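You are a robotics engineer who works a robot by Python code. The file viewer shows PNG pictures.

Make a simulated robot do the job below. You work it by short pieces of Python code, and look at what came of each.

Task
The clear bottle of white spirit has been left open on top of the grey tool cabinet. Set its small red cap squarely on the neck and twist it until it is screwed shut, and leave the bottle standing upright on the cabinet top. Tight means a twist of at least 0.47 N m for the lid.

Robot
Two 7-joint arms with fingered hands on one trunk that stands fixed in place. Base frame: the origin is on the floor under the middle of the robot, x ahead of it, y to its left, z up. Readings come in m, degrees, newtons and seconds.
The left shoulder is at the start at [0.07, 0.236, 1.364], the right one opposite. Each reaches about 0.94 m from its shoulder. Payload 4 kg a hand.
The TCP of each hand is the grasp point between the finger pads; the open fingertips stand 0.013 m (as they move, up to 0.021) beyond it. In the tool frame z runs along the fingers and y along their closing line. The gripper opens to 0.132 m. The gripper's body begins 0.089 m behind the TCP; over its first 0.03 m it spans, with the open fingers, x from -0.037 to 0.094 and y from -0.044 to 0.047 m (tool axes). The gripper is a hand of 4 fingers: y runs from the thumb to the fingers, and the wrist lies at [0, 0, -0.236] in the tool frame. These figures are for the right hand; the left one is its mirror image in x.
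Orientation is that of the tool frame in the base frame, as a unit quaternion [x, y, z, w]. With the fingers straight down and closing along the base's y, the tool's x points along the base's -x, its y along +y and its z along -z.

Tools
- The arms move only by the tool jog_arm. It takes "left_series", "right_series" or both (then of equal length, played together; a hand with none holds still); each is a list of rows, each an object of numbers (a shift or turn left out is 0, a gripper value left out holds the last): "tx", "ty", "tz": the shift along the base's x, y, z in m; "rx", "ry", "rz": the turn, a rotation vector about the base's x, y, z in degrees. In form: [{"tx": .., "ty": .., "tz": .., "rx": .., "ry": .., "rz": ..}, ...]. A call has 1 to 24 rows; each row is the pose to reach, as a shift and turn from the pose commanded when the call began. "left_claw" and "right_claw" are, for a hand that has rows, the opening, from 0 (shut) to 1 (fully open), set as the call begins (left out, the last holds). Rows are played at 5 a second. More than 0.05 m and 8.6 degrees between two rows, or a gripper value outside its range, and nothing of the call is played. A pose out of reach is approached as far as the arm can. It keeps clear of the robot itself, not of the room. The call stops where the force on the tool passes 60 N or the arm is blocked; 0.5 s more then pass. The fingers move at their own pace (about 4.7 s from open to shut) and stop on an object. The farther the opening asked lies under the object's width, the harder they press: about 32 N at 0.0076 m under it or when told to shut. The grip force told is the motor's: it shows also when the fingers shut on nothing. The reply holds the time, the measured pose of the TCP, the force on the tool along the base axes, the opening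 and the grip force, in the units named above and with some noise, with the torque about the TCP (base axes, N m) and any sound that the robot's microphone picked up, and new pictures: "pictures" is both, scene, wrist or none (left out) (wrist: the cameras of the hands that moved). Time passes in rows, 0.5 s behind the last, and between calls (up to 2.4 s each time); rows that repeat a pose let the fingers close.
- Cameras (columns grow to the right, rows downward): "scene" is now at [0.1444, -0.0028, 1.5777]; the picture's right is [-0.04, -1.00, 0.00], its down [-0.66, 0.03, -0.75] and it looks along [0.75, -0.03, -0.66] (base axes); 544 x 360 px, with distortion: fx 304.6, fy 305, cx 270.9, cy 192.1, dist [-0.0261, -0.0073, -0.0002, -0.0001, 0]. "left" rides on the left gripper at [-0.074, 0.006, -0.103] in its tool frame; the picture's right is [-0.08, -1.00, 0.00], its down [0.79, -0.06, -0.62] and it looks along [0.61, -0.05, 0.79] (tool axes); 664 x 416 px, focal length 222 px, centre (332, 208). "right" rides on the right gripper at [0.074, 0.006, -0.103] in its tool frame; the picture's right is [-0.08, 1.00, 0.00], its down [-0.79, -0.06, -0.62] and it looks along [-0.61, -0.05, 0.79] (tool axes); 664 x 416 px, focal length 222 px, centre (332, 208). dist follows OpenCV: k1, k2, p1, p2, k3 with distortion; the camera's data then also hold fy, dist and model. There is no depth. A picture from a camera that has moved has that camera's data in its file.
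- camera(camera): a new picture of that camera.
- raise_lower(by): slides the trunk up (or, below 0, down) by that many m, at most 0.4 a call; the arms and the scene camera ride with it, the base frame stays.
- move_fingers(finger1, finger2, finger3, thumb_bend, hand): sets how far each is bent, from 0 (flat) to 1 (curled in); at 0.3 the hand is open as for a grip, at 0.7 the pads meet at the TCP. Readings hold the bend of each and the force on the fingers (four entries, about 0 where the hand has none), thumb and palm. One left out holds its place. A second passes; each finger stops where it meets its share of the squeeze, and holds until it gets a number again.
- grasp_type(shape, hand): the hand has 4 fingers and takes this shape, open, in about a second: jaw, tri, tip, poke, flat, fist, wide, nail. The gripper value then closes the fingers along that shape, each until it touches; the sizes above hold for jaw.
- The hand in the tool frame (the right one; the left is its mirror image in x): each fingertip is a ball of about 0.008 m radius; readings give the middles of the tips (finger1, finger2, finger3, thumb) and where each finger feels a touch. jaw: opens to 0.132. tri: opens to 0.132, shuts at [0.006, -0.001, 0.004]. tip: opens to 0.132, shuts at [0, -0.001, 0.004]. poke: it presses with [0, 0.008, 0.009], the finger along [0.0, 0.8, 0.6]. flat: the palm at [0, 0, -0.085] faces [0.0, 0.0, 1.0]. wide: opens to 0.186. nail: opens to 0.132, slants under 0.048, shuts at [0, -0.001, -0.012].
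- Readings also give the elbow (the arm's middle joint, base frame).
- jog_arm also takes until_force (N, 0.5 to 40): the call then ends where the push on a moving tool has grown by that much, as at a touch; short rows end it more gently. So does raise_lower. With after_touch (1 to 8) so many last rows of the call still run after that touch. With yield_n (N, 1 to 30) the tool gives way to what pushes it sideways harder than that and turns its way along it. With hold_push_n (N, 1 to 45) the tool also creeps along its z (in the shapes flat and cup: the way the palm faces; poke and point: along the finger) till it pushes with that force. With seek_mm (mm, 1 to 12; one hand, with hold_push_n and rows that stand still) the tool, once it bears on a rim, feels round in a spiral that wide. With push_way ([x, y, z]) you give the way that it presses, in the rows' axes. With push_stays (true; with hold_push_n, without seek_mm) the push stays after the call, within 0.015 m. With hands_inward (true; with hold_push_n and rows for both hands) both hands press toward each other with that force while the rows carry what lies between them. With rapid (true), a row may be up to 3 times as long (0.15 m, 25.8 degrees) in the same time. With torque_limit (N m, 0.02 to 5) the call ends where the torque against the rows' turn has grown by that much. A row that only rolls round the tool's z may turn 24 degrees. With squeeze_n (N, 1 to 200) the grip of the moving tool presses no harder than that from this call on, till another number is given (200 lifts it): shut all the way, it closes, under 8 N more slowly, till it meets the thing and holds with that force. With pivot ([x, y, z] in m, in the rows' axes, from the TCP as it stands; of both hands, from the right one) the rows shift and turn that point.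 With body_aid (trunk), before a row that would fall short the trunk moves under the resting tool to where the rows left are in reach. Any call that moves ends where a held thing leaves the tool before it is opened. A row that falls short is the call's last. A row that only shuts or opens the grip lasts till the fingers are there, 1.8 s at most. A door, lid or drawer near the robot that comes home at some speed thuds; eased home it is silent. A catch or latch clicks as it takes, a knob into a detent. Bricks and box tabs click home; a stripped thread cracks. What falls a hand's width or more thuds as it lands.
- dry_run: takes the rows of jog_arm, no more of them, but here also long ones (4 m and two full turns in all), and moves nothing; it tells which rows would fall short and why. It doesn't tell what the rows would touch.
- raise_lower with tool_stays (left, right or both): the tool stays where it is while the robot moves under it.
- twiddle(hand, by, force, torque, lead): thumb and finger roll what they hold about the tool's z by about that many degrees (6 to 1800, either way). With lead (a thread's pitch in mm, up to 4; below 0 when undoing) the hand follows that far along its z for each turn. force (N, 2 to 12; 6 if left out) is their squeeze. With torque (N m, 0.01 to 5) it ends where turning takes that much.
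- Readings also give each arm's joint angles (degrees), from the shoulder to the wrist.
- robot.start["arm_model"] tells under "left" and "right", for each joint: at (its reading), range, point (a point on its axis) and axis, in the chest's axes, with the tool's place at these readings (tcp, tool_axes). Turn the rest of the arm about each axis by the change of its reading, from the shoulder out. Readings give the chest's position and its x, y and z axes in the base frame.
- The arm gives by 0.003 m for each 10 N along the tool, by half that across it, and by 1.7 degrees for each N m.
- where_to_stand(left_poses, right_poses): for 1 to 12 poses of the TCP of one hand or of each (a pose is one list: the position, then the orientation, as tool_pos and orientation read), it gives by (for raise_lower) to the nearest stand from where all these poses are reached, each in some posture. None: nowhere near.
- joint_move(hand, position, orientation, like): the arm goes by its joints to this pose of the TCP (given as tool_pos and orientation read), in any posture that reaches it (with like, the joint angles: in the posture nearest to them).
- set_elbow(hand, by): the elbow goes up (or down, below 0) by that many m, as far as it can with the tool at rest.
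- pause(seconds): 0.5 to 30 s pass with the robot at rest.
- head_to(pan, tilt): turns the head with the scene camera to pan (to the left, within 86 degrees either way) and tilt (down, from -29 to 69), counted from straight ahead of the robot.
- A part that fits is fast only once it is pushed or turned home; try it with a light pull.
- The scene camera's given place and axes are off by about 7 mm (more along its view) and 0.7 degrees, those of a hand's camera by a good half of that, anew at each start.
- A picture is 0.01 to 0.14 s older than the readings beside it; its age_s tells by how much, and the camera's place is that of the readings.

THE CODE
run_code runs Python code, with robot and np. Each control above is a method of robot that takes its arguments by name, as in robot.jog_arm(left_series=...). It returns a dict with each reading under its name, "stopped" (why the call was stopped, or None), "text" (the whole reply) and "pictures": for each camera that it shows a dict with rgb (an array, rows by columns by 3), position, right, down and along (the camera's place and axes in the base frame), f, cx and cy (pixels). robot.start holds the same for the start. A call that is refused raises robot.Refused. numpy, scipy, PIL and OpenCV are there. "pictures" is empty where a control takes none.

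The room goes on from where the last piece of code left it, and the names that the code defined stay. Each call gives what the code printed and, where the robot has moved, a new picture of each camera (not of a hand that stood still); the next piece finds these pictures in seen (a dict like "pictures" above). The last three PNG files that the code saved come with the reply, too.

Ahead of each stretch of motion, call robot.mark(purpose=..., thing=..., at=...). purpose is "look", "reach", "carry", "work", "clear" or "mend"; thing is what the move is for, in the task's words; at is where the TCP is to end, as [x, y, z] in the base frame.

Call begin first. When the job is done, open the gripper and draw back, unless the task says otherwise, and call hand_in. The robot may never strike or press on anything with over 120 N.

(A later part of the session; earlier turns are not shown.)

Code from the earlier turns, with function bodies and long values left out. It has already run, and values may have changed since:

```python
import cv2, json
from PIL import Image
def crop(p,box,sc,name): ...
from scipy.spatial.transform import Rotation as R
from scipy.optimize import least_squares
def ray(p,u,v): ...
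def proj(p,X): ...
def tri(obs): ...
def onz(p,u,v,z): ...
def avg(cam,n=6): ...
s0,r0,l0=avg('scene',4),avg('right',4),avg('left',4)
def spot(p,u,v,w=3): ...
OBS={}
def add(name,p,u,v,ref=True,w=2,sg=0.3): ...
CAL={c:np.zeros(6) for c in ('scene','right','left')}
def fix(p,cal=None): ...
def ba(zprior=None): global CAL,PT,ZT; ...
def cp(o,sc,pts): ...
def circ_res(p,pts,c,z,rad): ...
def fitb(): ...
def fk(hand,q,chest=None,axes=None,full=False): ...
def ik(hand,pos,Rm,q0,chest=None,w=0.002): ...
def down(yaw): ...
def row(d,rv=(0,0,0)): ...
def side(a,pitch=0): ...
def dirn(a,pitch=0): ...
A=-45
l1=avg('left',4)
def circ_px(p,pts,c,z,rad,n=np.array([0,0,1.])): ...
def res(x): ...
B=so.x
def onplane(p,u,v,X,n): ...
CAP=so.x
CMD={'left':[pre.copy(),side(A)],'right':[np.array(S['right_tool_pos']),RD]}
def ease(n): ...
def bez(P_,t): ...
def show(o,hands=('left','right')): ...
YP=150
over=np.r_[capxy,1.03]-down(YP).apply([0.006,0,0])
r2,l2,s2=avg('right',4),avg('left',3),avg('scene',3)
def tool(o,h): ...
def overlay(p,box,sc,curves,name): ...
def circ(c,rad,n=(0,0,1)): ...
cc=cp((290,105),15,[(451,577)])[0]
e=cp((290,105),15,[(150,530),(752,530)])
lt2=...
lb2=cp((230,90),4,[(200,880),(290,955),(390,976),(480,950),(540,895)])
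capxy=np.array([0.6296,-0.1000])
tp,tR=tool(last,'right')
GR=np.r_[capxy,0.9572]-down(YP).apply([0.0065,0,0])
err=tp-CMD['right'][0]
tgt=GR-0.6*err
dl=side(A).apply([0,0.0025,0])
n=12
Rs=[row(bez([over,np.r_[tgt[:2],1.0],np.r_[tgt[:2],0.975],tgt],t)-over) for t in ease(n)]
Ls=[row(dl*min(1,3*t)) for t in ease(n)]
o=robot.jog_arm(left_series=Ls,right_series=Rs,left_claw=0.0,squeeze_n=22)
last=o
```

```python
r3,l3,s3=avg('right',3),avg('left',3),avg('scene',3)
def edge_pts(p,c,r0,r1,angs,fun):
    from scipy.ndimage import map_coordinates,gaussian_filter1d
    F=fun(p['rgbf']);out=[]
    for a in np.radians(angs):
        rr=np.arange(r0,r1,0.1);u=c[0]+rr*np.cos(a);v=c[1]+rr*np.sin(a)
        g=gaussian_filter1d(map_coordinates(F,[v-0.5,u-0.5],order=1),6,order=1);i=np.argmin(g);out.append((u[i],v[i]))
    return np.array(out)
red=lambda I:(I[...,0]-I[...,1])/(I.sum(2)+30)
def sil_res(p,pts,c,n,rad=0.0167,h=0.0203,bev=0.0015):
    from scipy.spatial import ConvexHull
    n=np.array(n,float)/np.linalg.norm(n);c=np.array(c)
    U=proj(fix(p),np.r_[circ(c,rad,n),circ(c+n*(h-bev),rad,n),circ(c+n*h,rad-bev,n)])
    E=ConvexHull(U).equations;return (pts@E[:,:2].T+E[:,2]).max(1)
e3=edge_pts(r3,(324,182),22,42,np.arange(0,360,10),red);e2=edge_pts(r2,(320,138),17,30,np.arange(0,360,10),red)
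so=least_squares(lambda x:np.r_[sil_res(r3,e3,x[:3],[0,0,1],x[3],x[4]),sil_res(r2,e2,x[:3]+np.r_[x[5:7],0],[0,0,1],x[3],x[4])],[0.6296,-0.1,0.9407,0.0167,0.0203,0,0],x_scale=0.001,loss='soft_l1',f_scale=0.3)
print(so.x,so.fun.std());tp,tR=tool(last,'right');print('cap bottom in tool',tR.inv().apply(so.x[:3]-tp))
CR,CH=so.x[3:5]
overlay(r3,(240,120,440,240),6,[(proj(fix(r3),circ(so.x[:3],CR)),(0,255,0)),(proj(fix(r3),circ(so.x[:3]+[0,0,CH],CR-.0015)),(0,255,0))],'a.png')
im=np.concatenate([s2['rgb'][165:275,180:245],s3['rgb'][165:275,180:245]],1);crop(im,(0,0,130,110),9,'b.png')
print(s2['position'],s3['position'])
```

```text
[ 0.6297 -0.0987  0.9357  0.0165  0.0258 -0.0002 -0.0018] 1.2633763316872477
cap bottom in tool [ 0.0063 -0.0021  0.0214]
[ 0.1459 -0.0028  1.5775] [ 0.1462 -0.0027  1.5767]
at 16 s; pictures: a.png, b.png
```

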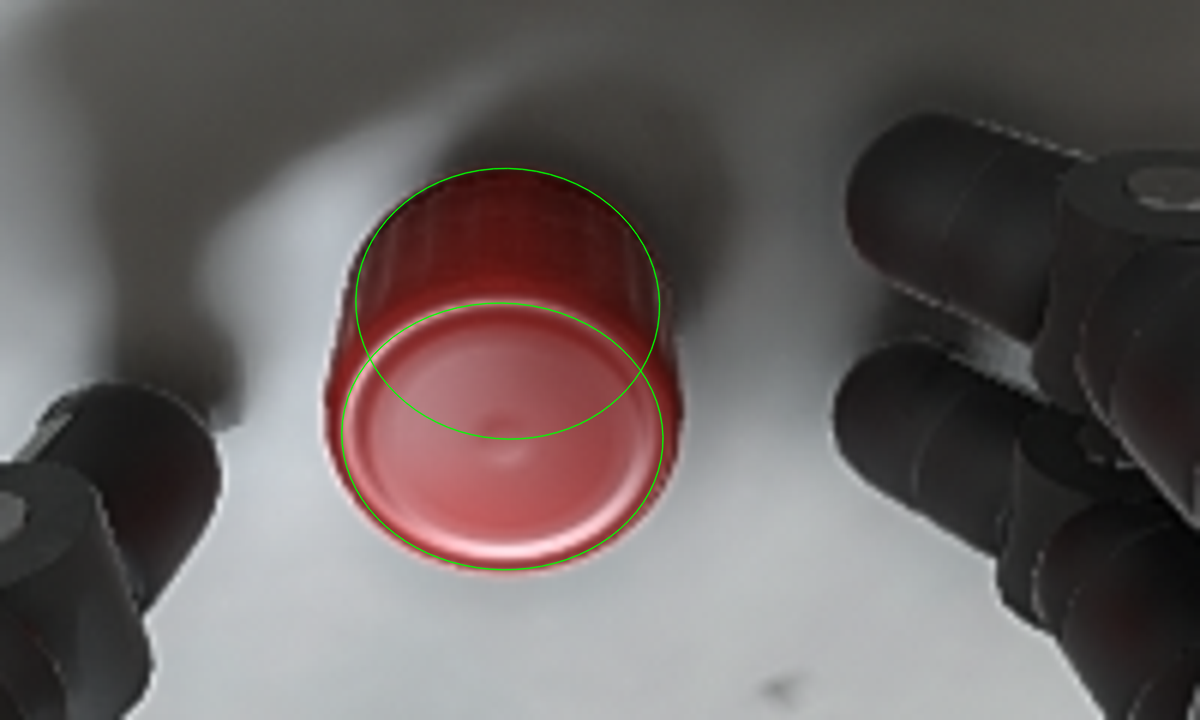

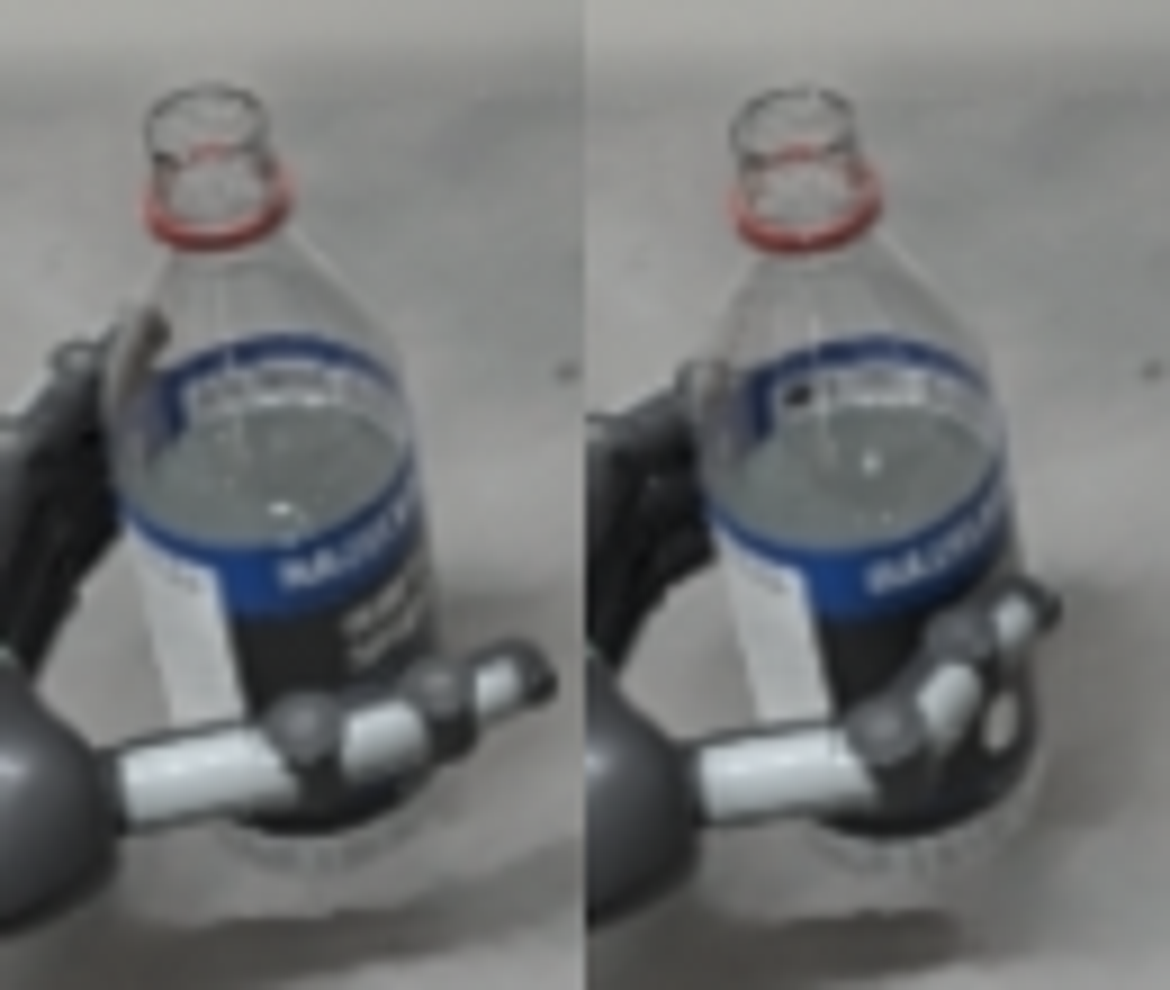

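```python
robot.mark(purpose="reach",thing="small red cap",at=[float(x) for x in GR])
o=robot.jog_arm(right_series=[row([0,0,0])]*3,right_claw=0.0,squeeze_n=28)
show(o);last=o
```

```text
time: 18.5
left_tool_pos: [0.6577, 0.1123, 1.0425]
left_orientation: [0.27, 0.654, -0.269, 0.654]
left_force: [-0.2, -1.6, -0.1]
left_mean force: [-0.43, -1.2, -0.14]
left_wrist_torque: [0.01, 0.03, 0.03]
left_grip_width: 0.0655
left_finger_force: 21.8
left_shape: jaw
left_bend: [0.5, 0.5, 0.5, 0.51]
left_finger forces: [7.2, 7.2, 7.2, 0.1, 22.1, 0.1]
left_fingertips: [[-0.0225, 0.0422, 0.0054], [0.0001, 0.042, 0.0055], [0.0233, 0.0417, 0.0053], [0.0005, -0.0415, 0.0027]]
left_touch: [[-0.0224, 0.036, 0.0047], [-0.0004, 0.0362, 0.0051], [0.022, 0.0366, 0.0043], [0.0003, -0.0368, -0.0006]]
left_joint angles: [10.4, 29.5, -18.7, 93.0, -25.1, 11.0, 119.4]
right_tool_pos: [0.6234, -0.0975, 0.9573]
right_orientation: [0.966, -0.258, -0.002, 0.002]
right_force: [0.0, -0.2, 0.7]
right_mean force: [0.13, 0.0, 0.17]
right_wrist_torque: [0.01, 0.0, 0.03]
right_grip_width: 0.0251
right_finger_force: 22.6
right_shape: tri
right_bend: [0.65, 0.62, 0.16, 0.62]
right_finger forces: [11.0, 9.8, 0.1, 0.0, 19.5, 0.0]
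right_fingertips: [[0.0229, 0.016, 0.0056], [-0.0006, 0.0223, 0.0051], [-0.0222, 0.088, -0.0017], [-0.0002, -0.0216, 0.0032]]
right_touch: [[0.0194, 0.0122, 0.0039], [0.0017, 0.0172, 0.0048], -, [0.0022, -0.0144, 0.0028]]
right_joint angles: [98.5, 8.6, -127.2, 68.9, -58.7, 20.1, -87.0]
right joints allow a turn about the tool's z of: [270.0, -100.0]
chest position: [0.0051, -0.0004, 1.3639]
at 19 s; pictures: scene, right, left
```

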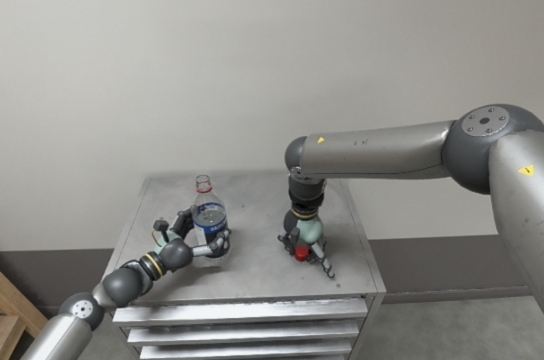

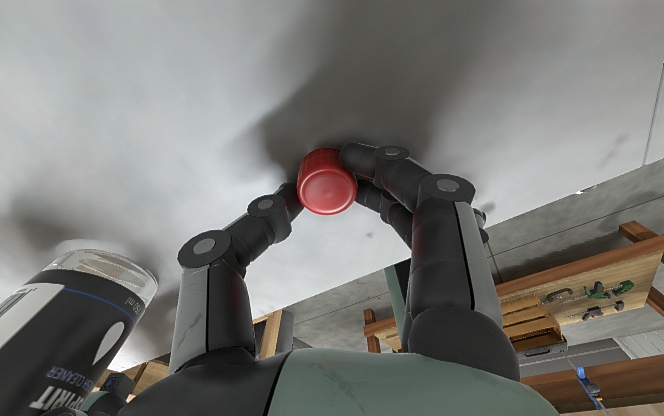

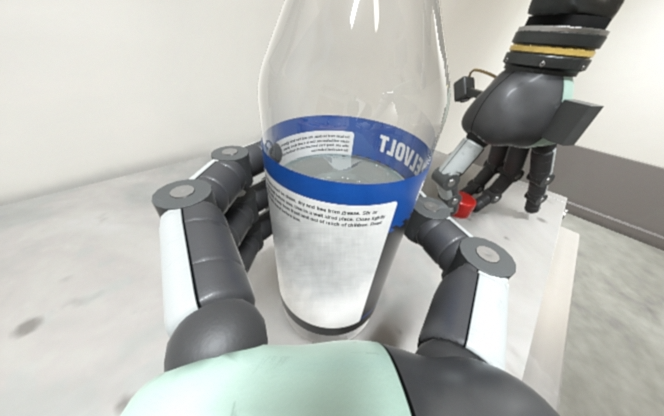

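```python
r4,l4=avg('right',3),avg('left',3);o4=last
WB=np.array([0.62,0.025]);dW=np.r_[WB-np.array([0.6555,0.1160]),0]
YB=228;CT=np.array([0.0064,0.0,0.0165])
stop=np.r_[WB+[-0.006,-0.02],1.236]-down(YB).apply([CT[0],CT[1],0])
pr=CMD['right'][0];n=20
def sm(t): t=np.clip(t,0,1);return t*t*(3-2*t)
Ls=[row(dW*sm((t-0.1)/0.75)+[0,0,0.010*(sm(t/0.2)-sm((t-0.7)/0.3))]) for t in np.arange(1,n+1)/n]
Rs=[row(bez([pr,pr+[0,0,0.17],np.r_[pr[:2],1.25],stop],t)-pr,(0,0,(YB-YP)*sm(t))) for t in ease(n)]
dr=robot.dry_run(left_series=Ls,right_series=Rs)['text'];print(dr)
if 'every row' in dr:
    robot.mark(purpose="carry",thing="small red cap to the neck of the bottle, bottle into reach",at=[float(x) for x in stop])
    o=robot.jog_arm(left_series=Ls,right_series=Rs)
    show(o);last=o;CMD['left'][0]=CMD['left'][0]+dW;CMD['right']=[stop.copy(),down(YB)]
```

```text
every row is in reach
left fingertips at the last pose, as now bent (base frame): [[0.656, 0.049, 1.065], [0.656, 0.049, 1.042], [0.656, 0.049, 1.019], [0.595, -0.009, 1.042]]
right fingertips at the last pose, as now bent (base frame): [[0.635, 0.005, 1.232], [0.624, -0.016, 1.232], [0.658, -0.077, 1.238], [0.593, 0.013, 1.234]]
time: 23.1
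left_tool_pos: [0.6232, 0.0224, 1.0425]
left_orientation: [0.269, 0.653, -0.271, 0.653]
left_force: [0.5, 0.5, -5.9]
left_wrist_torque: [-0.04, -0.03, 0.02]
left_grip_width: 0.0657
left_finger_force: 21.6
left_shape: jaw
left_bend: [0.5, 0.5, 0.5, 0.51]
left_finger forces: [7.5, 7.4, 7.6, 0.1, 21.7, 0.0]
left_fingertips: [[-0.0225, 0.0422, 0.0054], [0.0001, 0.042, 0.0055], [0.0233, 0.0417, 0.0053], [0.0005, -0.0415, 0.0027]]
left_touch: [[-0.0236, 0.0357, 0.0054], [0.0004, 0.036, 0.0046], [0.0233, 0.0369, 0.0046], [-0.0014, -0.0362, -0.001]]
left_joint angles: [6.9, 22.5, -24.5, 99.8, -19.2, 1.8, 114.0]
right_tool_pos: [0.6079, -0.0016, 1.2361]
right_orientation: [0.915, 0.403, -0.002, 0.001]
right_force: [0.2, -0.8, -1.4]
right_wrist_torque: [-0.01, 0.04, 0.0]
right_grip_width: 0.0252
right_finger_force: 25.2
right_shape: tri
right_bend: [0.65, 0.62, 0.27, 0.62]
right_finger forces: [13.5, 12.4, 0.1, 0.1, 24.2, 0.0]
right_fingertips: [[0.0232, 0.0159, 0.0034], [-0.0006, 0.0223, 0.0051], [-0.0233, 0.0772, 0.0037], [-0.0002, -0.0216, 0.0032]]
right_touch: [[0.0198, 0.0123, 0.0041], [0.0019, 0.0171, 0.0045], -, [0.0017, -0.0141, 0.0026]]
right_joint angles: [131.1, -6.3, -134.1, 68.0, -59.8, 55.4, -154.9]
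left joints allow a turn about the tool's z of: [320.0, -80.0]
right joints allow a turn about the tool's z of: [340.0, -30.0]
chest position: [0.0055, 0.0012, 1.3647]
at 23 s; pictures: scene, right, left
```

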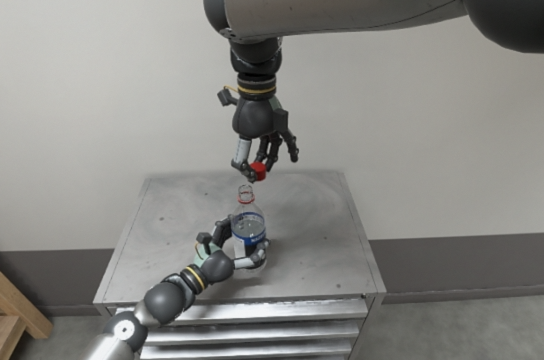

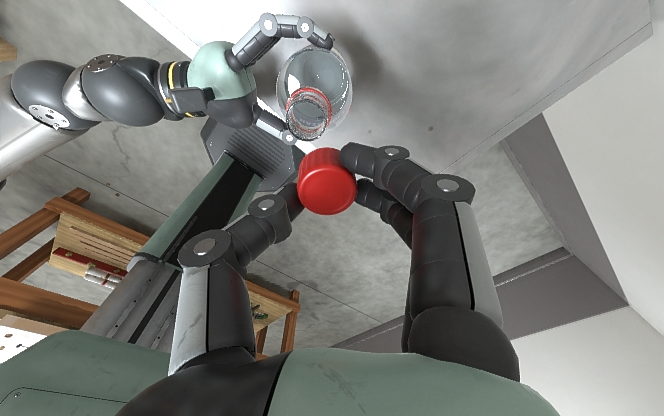

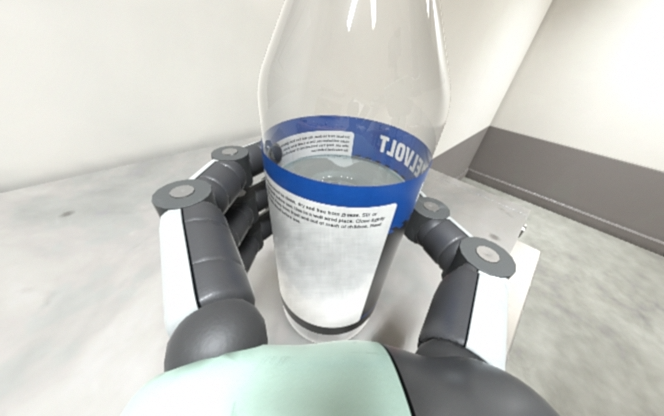

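```python
robot.mark(purpose="carry",thing="bottle of white spirit, set on the cabinet top",at=[0.623,0.022,1.041])
o=robot.jog_arm(left_series=[row([0,0,-0.0005*k]) for k in range(1,9)],until_force=6)
show(o);last=o
```

```text
time: 24.8
left_tool_pos: [0.6235, 0.0224, 1.042]
left_orientation: [0.27, 0.654, -0.269, 0.653]
left_force: [0.5, 0.5, -2.2]
left_wrist_torque: [0.03, 0.0, 0.03]
left_grip_width: 0.0657
left_finger_force: 22.6
left_shape: jaw
left_bend: [0.5, 0.5, 0.5, 0.51]
left_finger forces: [7.5, 7.5, 7.7, 0.1, 21.5, 0.0]
left_fingertips: [[-0.0225, 0.0422, 0.0054], [0.0001, 0.042, 0.0055], [0.0233, 0.0417, 0.0053], [0.0005, -0.0415, 0.0027]]
left_touch: [[-0.0226, 0.0359, 0.0053], [-0.0005, 0.0358, 0.005], [0.0226, 0.0355, 0.0054], [-0.0008, -0.0356, -0.0008]]
left_joint angles: [7.0, 22.5, -24.5, 99.7, -19.3, 1.8, 114.0]
right_tool_pos: [0.6092, -0.0016, 1.2361]
right_orientation: [0.913, 0.409, 0.001, 0.002]
right_force: [0.9, 0.4, 0.4]
right_wrist_torque: [-0.01, 0.02, 0.01]
right_grip_width: 0.0253
right_finger_force: 25.3
right_shape: tri
right_bend: [0.66, 0.62, 0.27, 0.62]
right_finger forces: [13.7, 13.7, 0.0, 0.1, 25.0, 0.0]
right_fingertips: [[0.0232, 0.0159, 0.0034], [0.0004, 0.0222, 0.0053], [-0.0233, 0.0772, 0.0037], [-0.0002, -0.0216, 0.0032]]
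right_touch: [[0.0187, 0.0126, 0.0043], [0.002, 0.017, 0.0044], -, [0.0022, -0.0149, 0.0031]]
right_joint angles: [131.3, -6.2, -134.0, 68.2, -59.6, 54.9, -155.1]
left joints allow a turn about the tool's z of: [320.0, -80.0]
chest position: [0.0052, 0.001, 1.3646]
stopped in row 6 (left hand): the force on the tool changed by as much as was asked; the commanded pose now lies on the row's line, as far along as the tool got
at 25 s; pictures: scene, left
```

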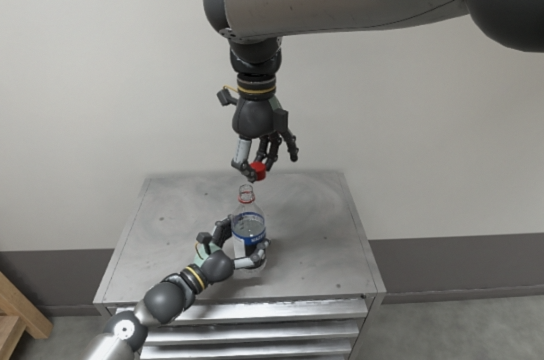

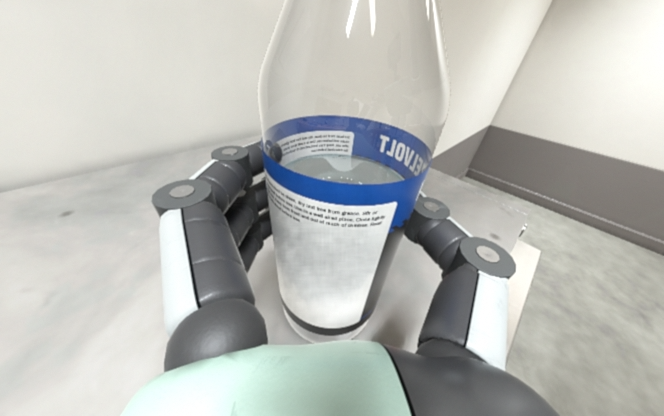

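```python
r5,s5,l5=avg('right',6),avg('scene',6),avg('left',3)
crop(r5,(270,40,360,150),10,'a.png')
crop(s5,(228,155,278,212),18,'b.png')
crop(np.concatenate([r4['rgb'][138:225,288:368],r5['rgb'][138:225,288:368]],1),(0,0,160,87),9,'c.png')
print(r5['position'],r5['along'],r5['right'])
```

```text
[0.6629 0.0503 1.3392] [-0.4448 -0.4302 -0.7855] [ 0.6917 -0.7221  0.0038]
at 25 s; pictures: a.png, b.png, c.png
```

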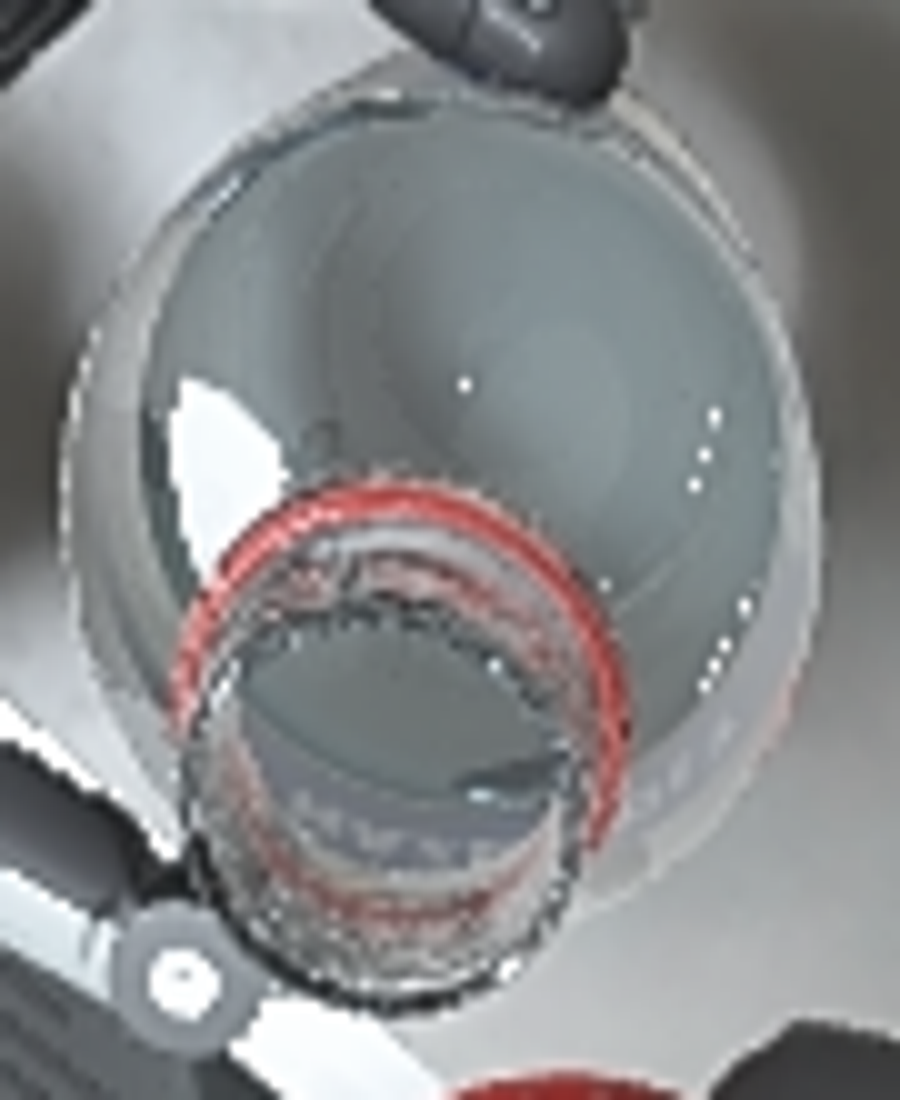

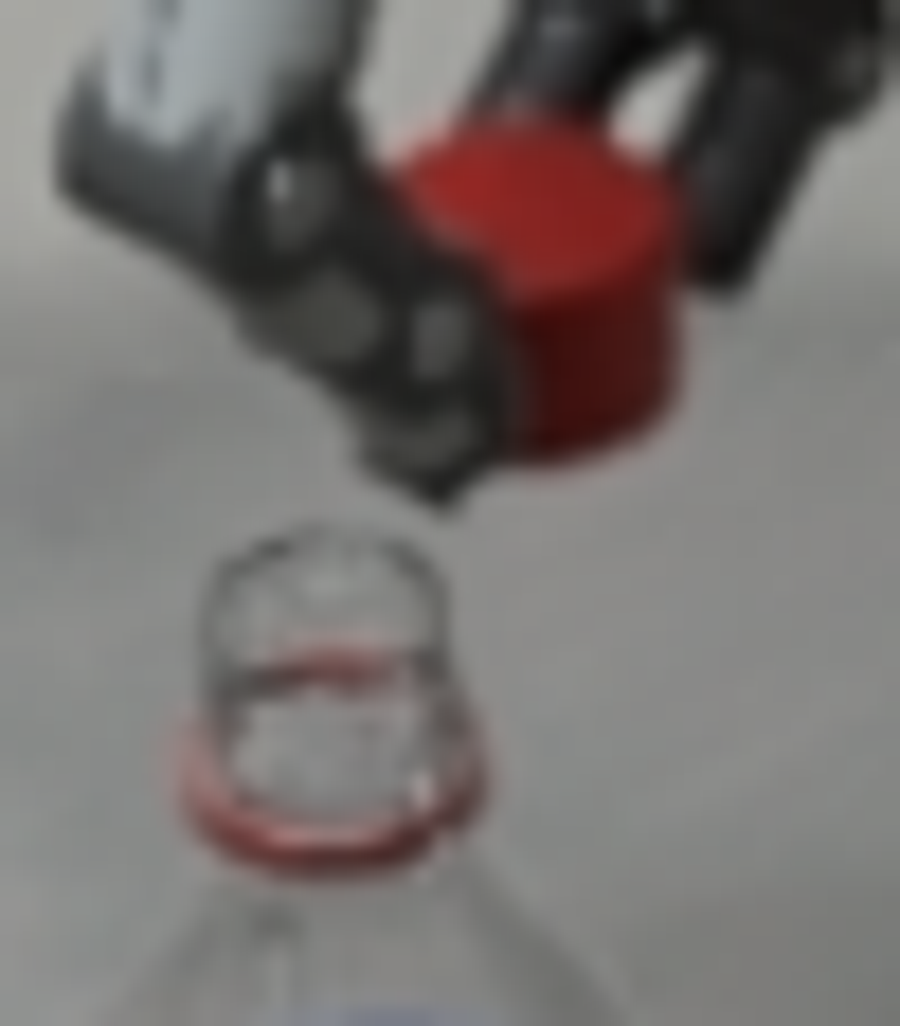

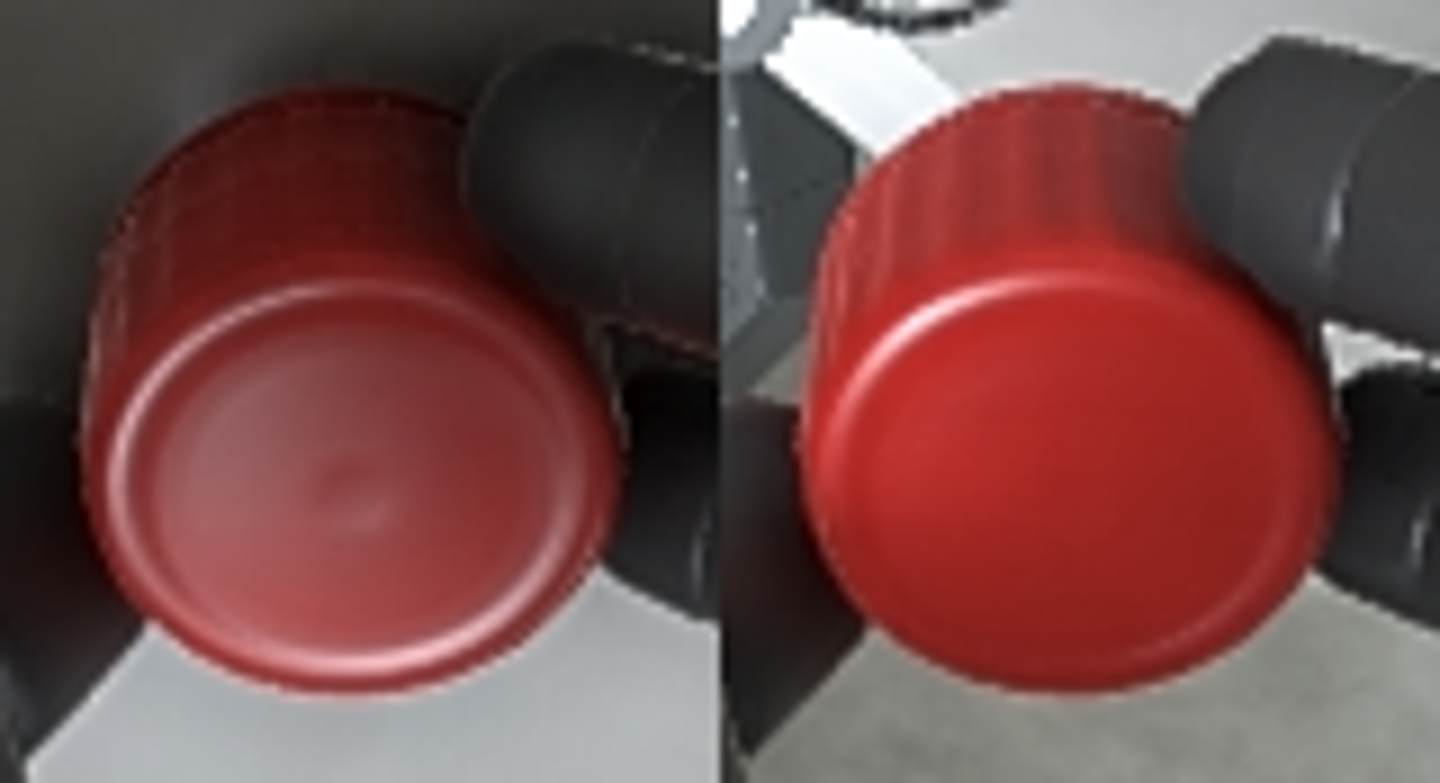

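```python
print({n:proj(fix(r5),X)[0].round(1) for n,X in PT.items()})
for nme in ('s5','s2','s1'):
    u,v=proj(fix(r5),PT[nme])[0];add(nme,r5,u,v,w=3,sg=0.7)
u,v=proj(fix(r3),PT['s2'])[0];add('s2',r3,369.7,234.8,w=4,sg=1.2)
ba()
mo5=cp((270,40),10,[(183,790),(200,700),(260,628),(370,594),(470,618),(550,690),(590,800),(572,900),(500,988),(400,1016),(290,985),(210,900)])
ring5=cp((270,40),10,[(172,700),(200,595),(280,512),(390,482),(490,505),(575,570),(622,660),(630,740),(612,820)])
mos=cp((228,155),18,[(325,525),(235,555),(200,625),(250,690),(420,668),(450,605),(410,545)])
capb=cp((288,138),9,[(840-720,232),(900-720,152),(980-720,101),(1060-720,85),(1140-720,96)])
capsil=np.r_[capb,cp((288,138),9,[(808-720,360),(802-720,470),(870-720,622),(960-720,679),(1070-720,697),(1180-720,676),(1280-720,606),(1343-720,460),(1325-720,350)])]
caps=cp((228,155),18,[(420,160),(530,116),(630,150),(680,230),(682,340),(660,420),(600,455),(530,468)])
ZM=ZT+0.2417
so=least_squares(lambda x:circ_px(r5,mo5,x[:2],ZM,x[2]),[0.62,0.025,0.014],x_scale=0.001);print('mouth r',so.x,so.fun.round(1));M_r=so.x[:2]
so=least_squares(lambda x:circ_px(r5,ring5,x[:2],ZM-0.0235,x[2]),[0.62,0.025,0.0165],x_scale=0.001);print('ring r',so.x,so.fun.round(1))
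so=least_squares(lambda x:circ_px(s5,mos,x[:2],ZM,x[2]),[0.62,0.025,0.014],x_scale=0.001);print('mouth s',so.x,so.fun.round(1))
so=least_squares(lambda x:np.r_[circ_px(s5,mos,x[:2],x[3],x[2]),circ_px(r5,mo5,x[:2],x[3],x[2])],[0.62,0.025,0.014,ZM],x_scale=0.001);print('mouth both',so.x,ZM)
zc=1.2361-(0.9573-ZT)
so=least_squares(lambda x:sil_res(r5,capsil,np.r_[x[:2],zc],[0,0,1],x[2],x[3]),[0.614,0.004,0.0167,0.0203],x_scale=0.001);print('cap r',so.x,so.fun.round(1),zc)
so=least_squares(lambda x:sil_res(r5,capsil,np.r_[x[:2],zc],[0,0,1],x[2],0.0208),[0.614,0.004,0.0167],x_scale=0.001);print('cap r',so.x,so.fun.round(1));C_r=so.x[:2]
so=least_squares(lambda x:sil_res(s5,caps,np.r_[x[:2],zc],[0,0,1],0.0167,0.0208),[0.614,0.004],x_scale=0.001);print('cap s',so.x,so.fun.round(1))
so=least_squares(lambda x:np.r_[sil_res(s5,caps,x[:3],[x[5],x[6],1],x[3],x[4]),sil_res(r5,capsil,x[:3],[x[5],x[6],1],x[3],x[4])],[0.614,0.004,zc,0.0167,0.0205,0,0],x_scale=0.001);print('cap both',so.x,so.fun.round(1))
tp,tR=tool(last,'right');print('cap by tips',tp+tR.apply([0.0066,0.0004,0.0165]))
tp,tR=tool(last,'left');print('bottle by left',tp+tR.apply([0,0,-0.004]))
liq=cp((270,40),10,[(140,430),(190,240),(300,140),(460,105),(620,150),(740,280),(783,460),(740,630),(190,620),(440,795)])
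so=least_squares(lambda x:circ_px(r5,liq,x[:2],1.058,x[2]),[0.62,0.025,0.036],x_scale=0.001);print('liquid',so.x,so.fun.round(1))
```

```text
{'s1': array([428.6, 131.3]), 's2': array([350. , 150.2]), 's3': array([424.9, -96.1]), 's5': array([368.2, 183.5]), 's6': array([428.4,   1.7]), 's7': array([275.9,  50.9]), 'FL': array([   6.9, -116.4]), 'FR': array([391.6, 216.1])}
s5 right 368.5 181.95 moved 0.34 -1.53
s2 right 347.35 144.2 moved -2.62 -6.0
s1 right 428.9 130.21 moved 0.26 -1.08
s2 right 369.89 234.96 moved 0.19 0.16
scene [-1.8169 -5.1476  3.2219] [0.5249 0.1325 0.1239]
right [ 2.4659  3.3128 -2.8351] [0.3416 0.27   0.307 ]
left [-3.7807  1.4076 -3.2482] [ 0.3267 -0.0836  0.1105]
ZT 0.9415901056745686 0.0009683831027725898 res [ 0.4 -0.  -0.9  0.2 -0.3 -0.3 -0.2  1.6 -0.3 -0.4 -0.4  0.1  0.6 -0.6 -0.1  0.  -0.4 -0.4 -1.3 -0.1  3.   6.7  1.1  0.3  0.3  0.4 -0.4  0.  -0.5  0.2 -0.2
 -0.1  0.2 -0.2  0.4 -0.1 -1.   0.8  0.1 -0.1  0.2 -0.1 -0.3  0.2  0.7 -0.5  0.2 -0.2  0.3 -0.5 -0.1 -0.4  0.3  0.2  0.2  0.2  0.3 -0.7 -0.5 -0.2 -0.3  0.1]
{'s1': array([ 0.6897, -0.175 ,  0.9416]), 's2': array([ 0.5664, -0.0972,  0.9416]), 's3': array([0.8238, 0.052 , 0.9416]), 's5': array([ 0.5418, -0.1792,  0.9416]), 's6': array([ 0.783 , -0.0217,  0.9416]), 's7': array([0.5979, 0.0947, 0.9416]), 'FL': array([0.5214, 0.3875, 0.9416]), 'FR': array([ 0.5203, -0.2882,  0.9416])}
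mouth r [0.6192 0.0254 0.0143] [-0.3  0.1  0.2 -0.   0.  -0.1 -0.  -0.2  0.2  0.1  0.  -0.1]
ring r [0.6183 0.0252 0.0179] [ 0.2  0.  -0.1 -0.2 -0.1  0.3  0.2 -0.  -0.3]
mouth s [0.6205 0.0276 0.0145] [ 0.2  0.  -0.3  0.3  0.1 -0.2  0.1]
mouth both [0.6196 0.0257 0.0142 1.1845] 1.1832901056745686
cap r [0.6135 0.0022 0.0167 0.0226] [ 0.2 -0.3  0.   0.1 -0.   0.5 -0.8 -0.   0.4  0.2  0.  -0.5  0.1  0.1] 1.2203901056745685
cap r [0.613  0.0016 0.0172] [-0.1 -0.2  0.4  0.6  0.4 -0.  -1.1  0.1  0.7  0.6  0.3 -0.4 -0.4 -0.4]
cap s [0.6159 0.0039] [-0.4  0.5  0.  -0.2 -0.1  0.   0.1  0.1]
cap both [0.613  0.0025 1.2209 0.0164 0.0236 0.0972 0.037 ] [-0.6  0.1 -0.8 -0.4 -0.6 -0.4 -0.   0.1 -0.1 -0.4  0.   0.2  0.3  0.4 -0.4  0.2  0.3  0.1  0.2 -0.  -0.1  0.2]
cap by tips [0.6139 0.003  1.2196]
bottle by left [0.6207 0.0252 1.042 ]
liquid [0.619  0.0255 0.036 ] [ 0.5  0.7 -0.3 -1.  -0.   0.6  0.5 -0.1  0.  -0.8]
at 25 s; pictures: none, as the robot has not moved
```

```python
OBS['s2']=[t for t in OBS['s2'] if t[0] is not r5]
import io,contextlib
with contextlib.redirect_stdout(io.StringIO()): ba()
print(ZT,{c:(CAL[c][:3]*1000,np.degrees(CAL[c][3:])) for c in CAL})
ZM=ZT+0.2417;zc=1.2361-(0.9573-ZT)
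M_r=least_squares(lambda x:circ_px(r5,mo5,x[:2],ZM,x[2]),[0.62,0.025,0.014],x_scale=0.001).x
C_r=least_squares(lambda x:sil_res(r5,capsil,np.r_[x[:2],zc],[0,0,1],x[2],x[3]),[0.614,0.004,0.0167,0.0203],x_scale=0.001).x
print(M_r,C_r,M_r[:2]-C_r[:2])
dxy=0.8*(M_r[:2]-C_r[:2])+0.2*np.array([0.0046,0.0237])
dd=np.r_[dxy,1.205-1.236]
robot.mark(purpose="carry",thing="small red cap onto the neck",at=[float(x) for x in np.r_[(stop+dd)[:2],1.184]])
o=robot.jog_arm(right_series=[row(bez([[0,0,0],dd*[0.9,0.9,0.3],dd],t)) for t in ease(6)])
show(o,('right',));last=o;CMD['right'][0]=stop+dd
r6,s6=avg('right',5),avg('scene',6)
crop(r6,(280,70,375,225),7,'a.png')
crop(s6,(222,160,272,212),18,'b.png')
```

```text
0.941161630440415 {'scene': (array([-1.4721, -4.767 ,  2.6422]), array([0.5433, 0.1668, 0.1263])), 'right': (array([ 3.2869,  2.5462, -4.1009]), array([0.2747, 0.1163, 0.2933])), 'left': (array([-3.4201,  1.443 , -3.0823]), array([ 0.3333, -0.0807,  0.1315]))}
[0.6201 0.0258 0.0144] [0.6143 0.0023 0.0168 0.0228] [0.0058 0.0235]
time: 26.5
right_tool_pos: [0.6134, 0.0227, 1.2053]
right_orientation: [0.913, 0.408, 0.001, 0.002]
right_force: [0.7, 0.4, -0.3]
right_wrist_torque: [0.01, 0.0, 0.0]
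right_grip_width: 0.0253
right_finger_force: 25.3
right_shape: tri
right_bend: [0.66, 0.62, 0.27, 0.62]
right_finger forces: [13.8, 13.6, 0.0, 0.0, 24.8, 0.0]
right_fingertips: [[0.0232, 0.0159, 0.0034], [0.0004, 0.0222, 0.0053], [-0.0233, 0.0772, 0.0037], [-0.0002, -0.0216, 0.0032]]
right_touch: [[0.0191, 0.0116, 0.0033], [0.0027, 0.017, 0.0036], -, [0.0026, -0.0158, 0.0031]]
right_joint angles: [127.4, -9.4, -134.1, 65.1, -58.1, 53.3, -152.9]
right joints allow a turn about the tool's z of: [340.0, -30.0]
chest position: [0.0054, 0.001, 1.3647]
at 26 s; pictures: scene, right, left, a.png, b.png
```

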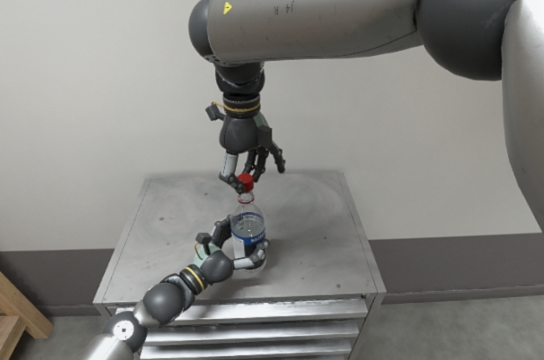

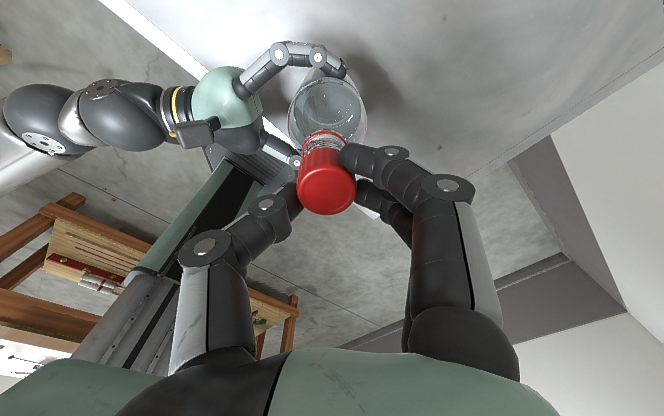

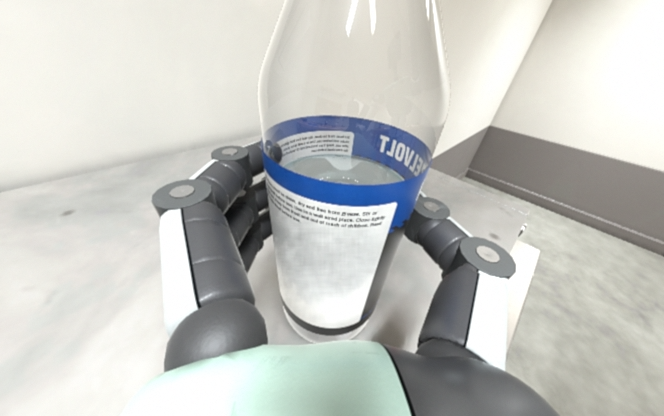

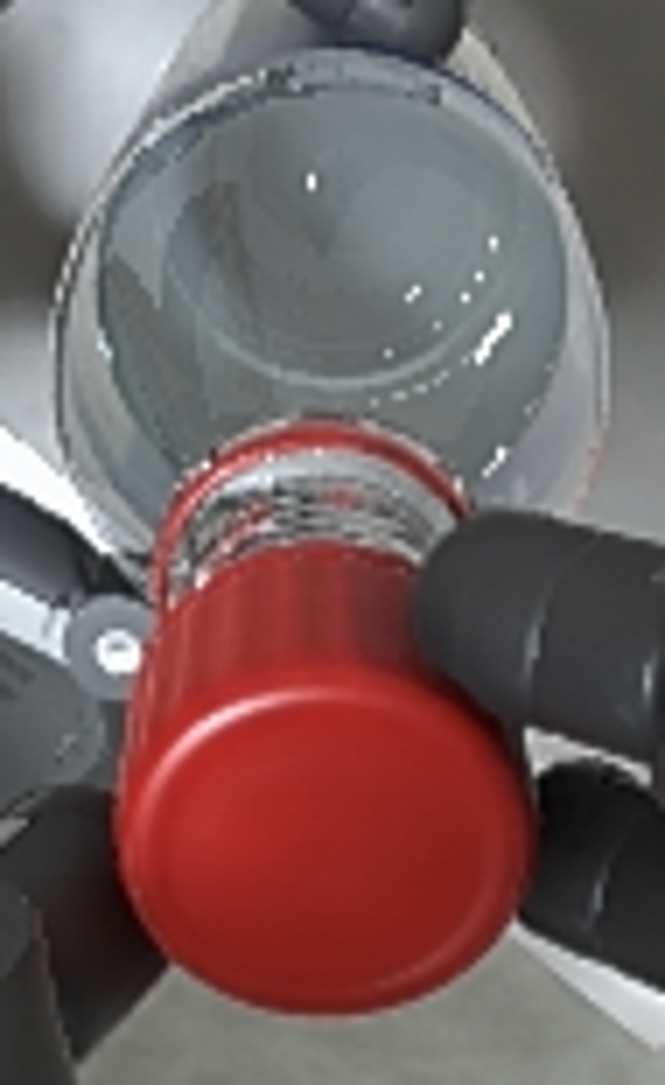

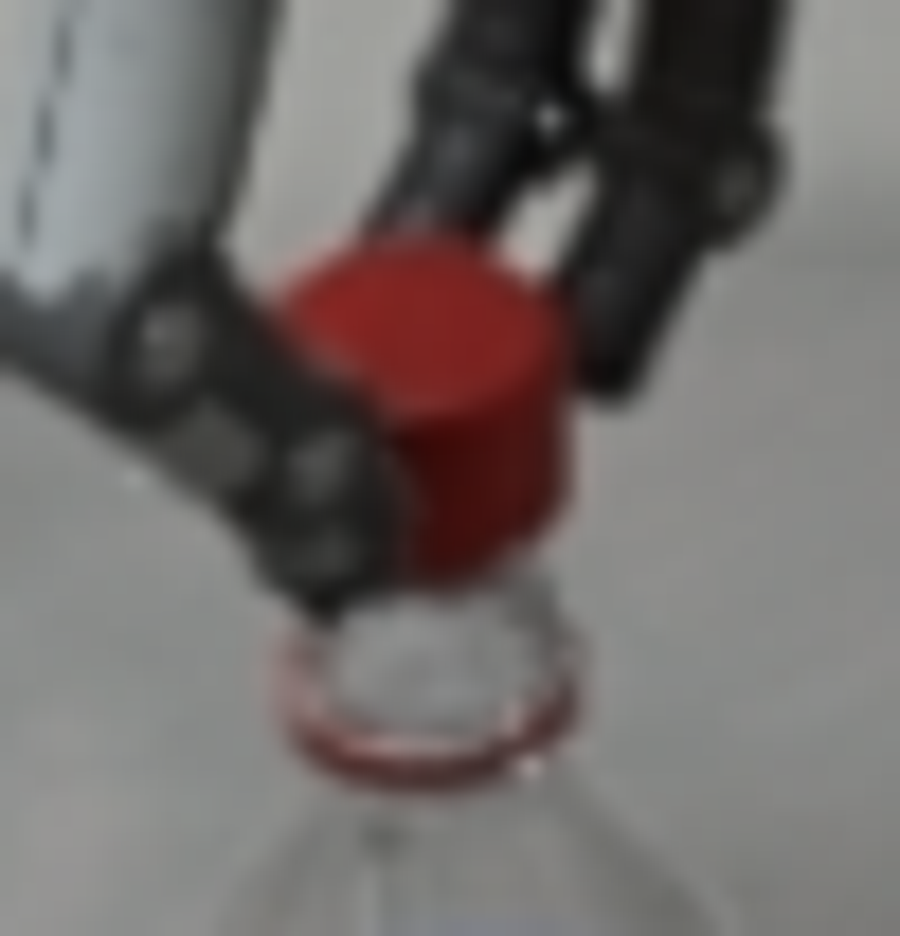

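```python
print('cam shift',r6['position']-r5['position'],'asked',dd)
zc6=zc+(r6['position']-r5['position'])[2]
C6=least_squares(lambda x:sil_res(r6,capsil,np.r_[x[:2],zc6],[0,0,1],x[2],x[3]),[0.62,0.025,0.0167,0.0203],x_scale=0.001).x
ring6=cp((280,70),7,[(152,580),(170,510),(225,447),(310,419),(390,436),(445,475),(470,512)])
R6=least_squares(lambda x:circ_px(r6,ring6,x[:2],ZM-0.0235,0.0177),[0.62,0.025],x_scale=0.001).x
R5=least_squares(lambda x:circ_px(r5,ring5,x[:2],ZM-0.0235,0.0177),[0.62,0.025],x_scale=0.001).x
print('cap',C6,'ring now',R6,'ring before',R5,'mouth',M_r)
caps6=cp((222,160),18,[(310,275),(420,232),(520,268),(570,340),(572,450),(555,520),(500,572),(430,590)])
Cs=least_squares(lambda x:sil_res(s6,caps6,np.r_[x[:2],zc6],[0,0,1],0.0168,0.0222),[0.62,0.025],x_scale=0.001).x
Ms=least_squares(lambda x:circ_px(s5,mos,x[:2],ZM,x[2]),[0.62,0.025,0.014],x_scale=0.001).x
print('scene cap',Cs,'mouth',Ms)
```

```text
cam shift [ 0.0059  0.0232 -0.0311] asked [ 0.0055  0.0236 -0.031 ]
cap [0.6203 0.0255 0.0168 0.0228] ring now [0.6189 0.0259] ring before [0.6195 0.0258] mouth [0.6201 0.0258 0.0144]
scene cap [0.62   0.0278] mouth [0.6207 0.027  0.0145]
at 26 s; pictures: none, as the robot has not moved
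```

```python
o=robot.jog_arm(right_series=[row([-0.0002,0,-0.002*k]) for k in range(1,15)],until_force=4)
show(o);last=o
r7,s7=avg('right',4),avg('scene',5)
crop(r7,(280,70,375,225),7,'a.png')
crop(s7,(222,160,272,212),18,'b.png')
```

```text
time: 28.0
left_tool_pos: [0.6229, 0.0229, 1.042]
left_orientation: [0.269, 0.655, -0.27, 0.653]
left_force: [-0.1, -0.3, -4.0]
left_wrist_torque: [0.0, 0.01, 0.02]
left_grip_width: 0.0657
left_finger_force: 22.3
left_shape: jaw
left_bend: [0.5, 0.5, 0.5, 0.51]
left_finger forces: [7.5, 7.4, 7.6, 0.0, 21.7, 0.0]
left_fingertips: [[-0.0225, 0.0422, 0.0054], [0.0001, 0.042, 0.0055], [0.0233, 0.0417, 0.0053], [0.0005, -0.0415, 0.0027]]
left_touch: [[-0.0236, 0.0356, 0.0051], [0.0004, 0.036, 0.0057], [0.0231, 0.0363, 0.0057], [-0.0004, -0.0358, -0.0002]]
left_joint angles: [6.8, 22.6, -24.4, 99.9, -19.3, 1.9, 114.0]
right_tool_pos: [0.6146, 0.0221, 1.1985]
right_orientation: [0.913, 0.409, 0.001, 0.002]
right_force: [-0.1, 0.2, -0.5]
right_wrist_torque: [0.0, -0.04, 0.02]
right_grip_width: 0.0253
right_finger_force: 27.6
right_shape: tri
right_bend: [0.66, 0.62, 0.27, 0.62]
right_finger forces: [14.5, 14.0, 0.0, 0.1, 26.0, 0.0]
right_fingertips: [[0.0232, 0.0159, 0.0034], [-0.0004, 0.0204, 0.0041], [-0.0233, 0.0772, 0.0037], [-0.0002, -0.0216, 0.0032]]
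right_touch: [[0.0193, 0.0119, 0.0038], [0.0019, 0.0169, 0.0042], -, [0.0024, -0.0159, 0.0026]]
right_joint angles: [126.8, -9.2, -134.0, 65.6, -57.7, 52.5, -152.5]
right joints allow a turn about the tool's z of: [340.0, -30.0]
chest position: [0.0057, 0.0013, 1.3646]
stopped in row 5 (right hand): the force on the tool changed by as much as was asked; the commanded pose now lies on the row's line, as far along as the tool got
at 28 s; pictures: scene, right, a.png, b.png
```

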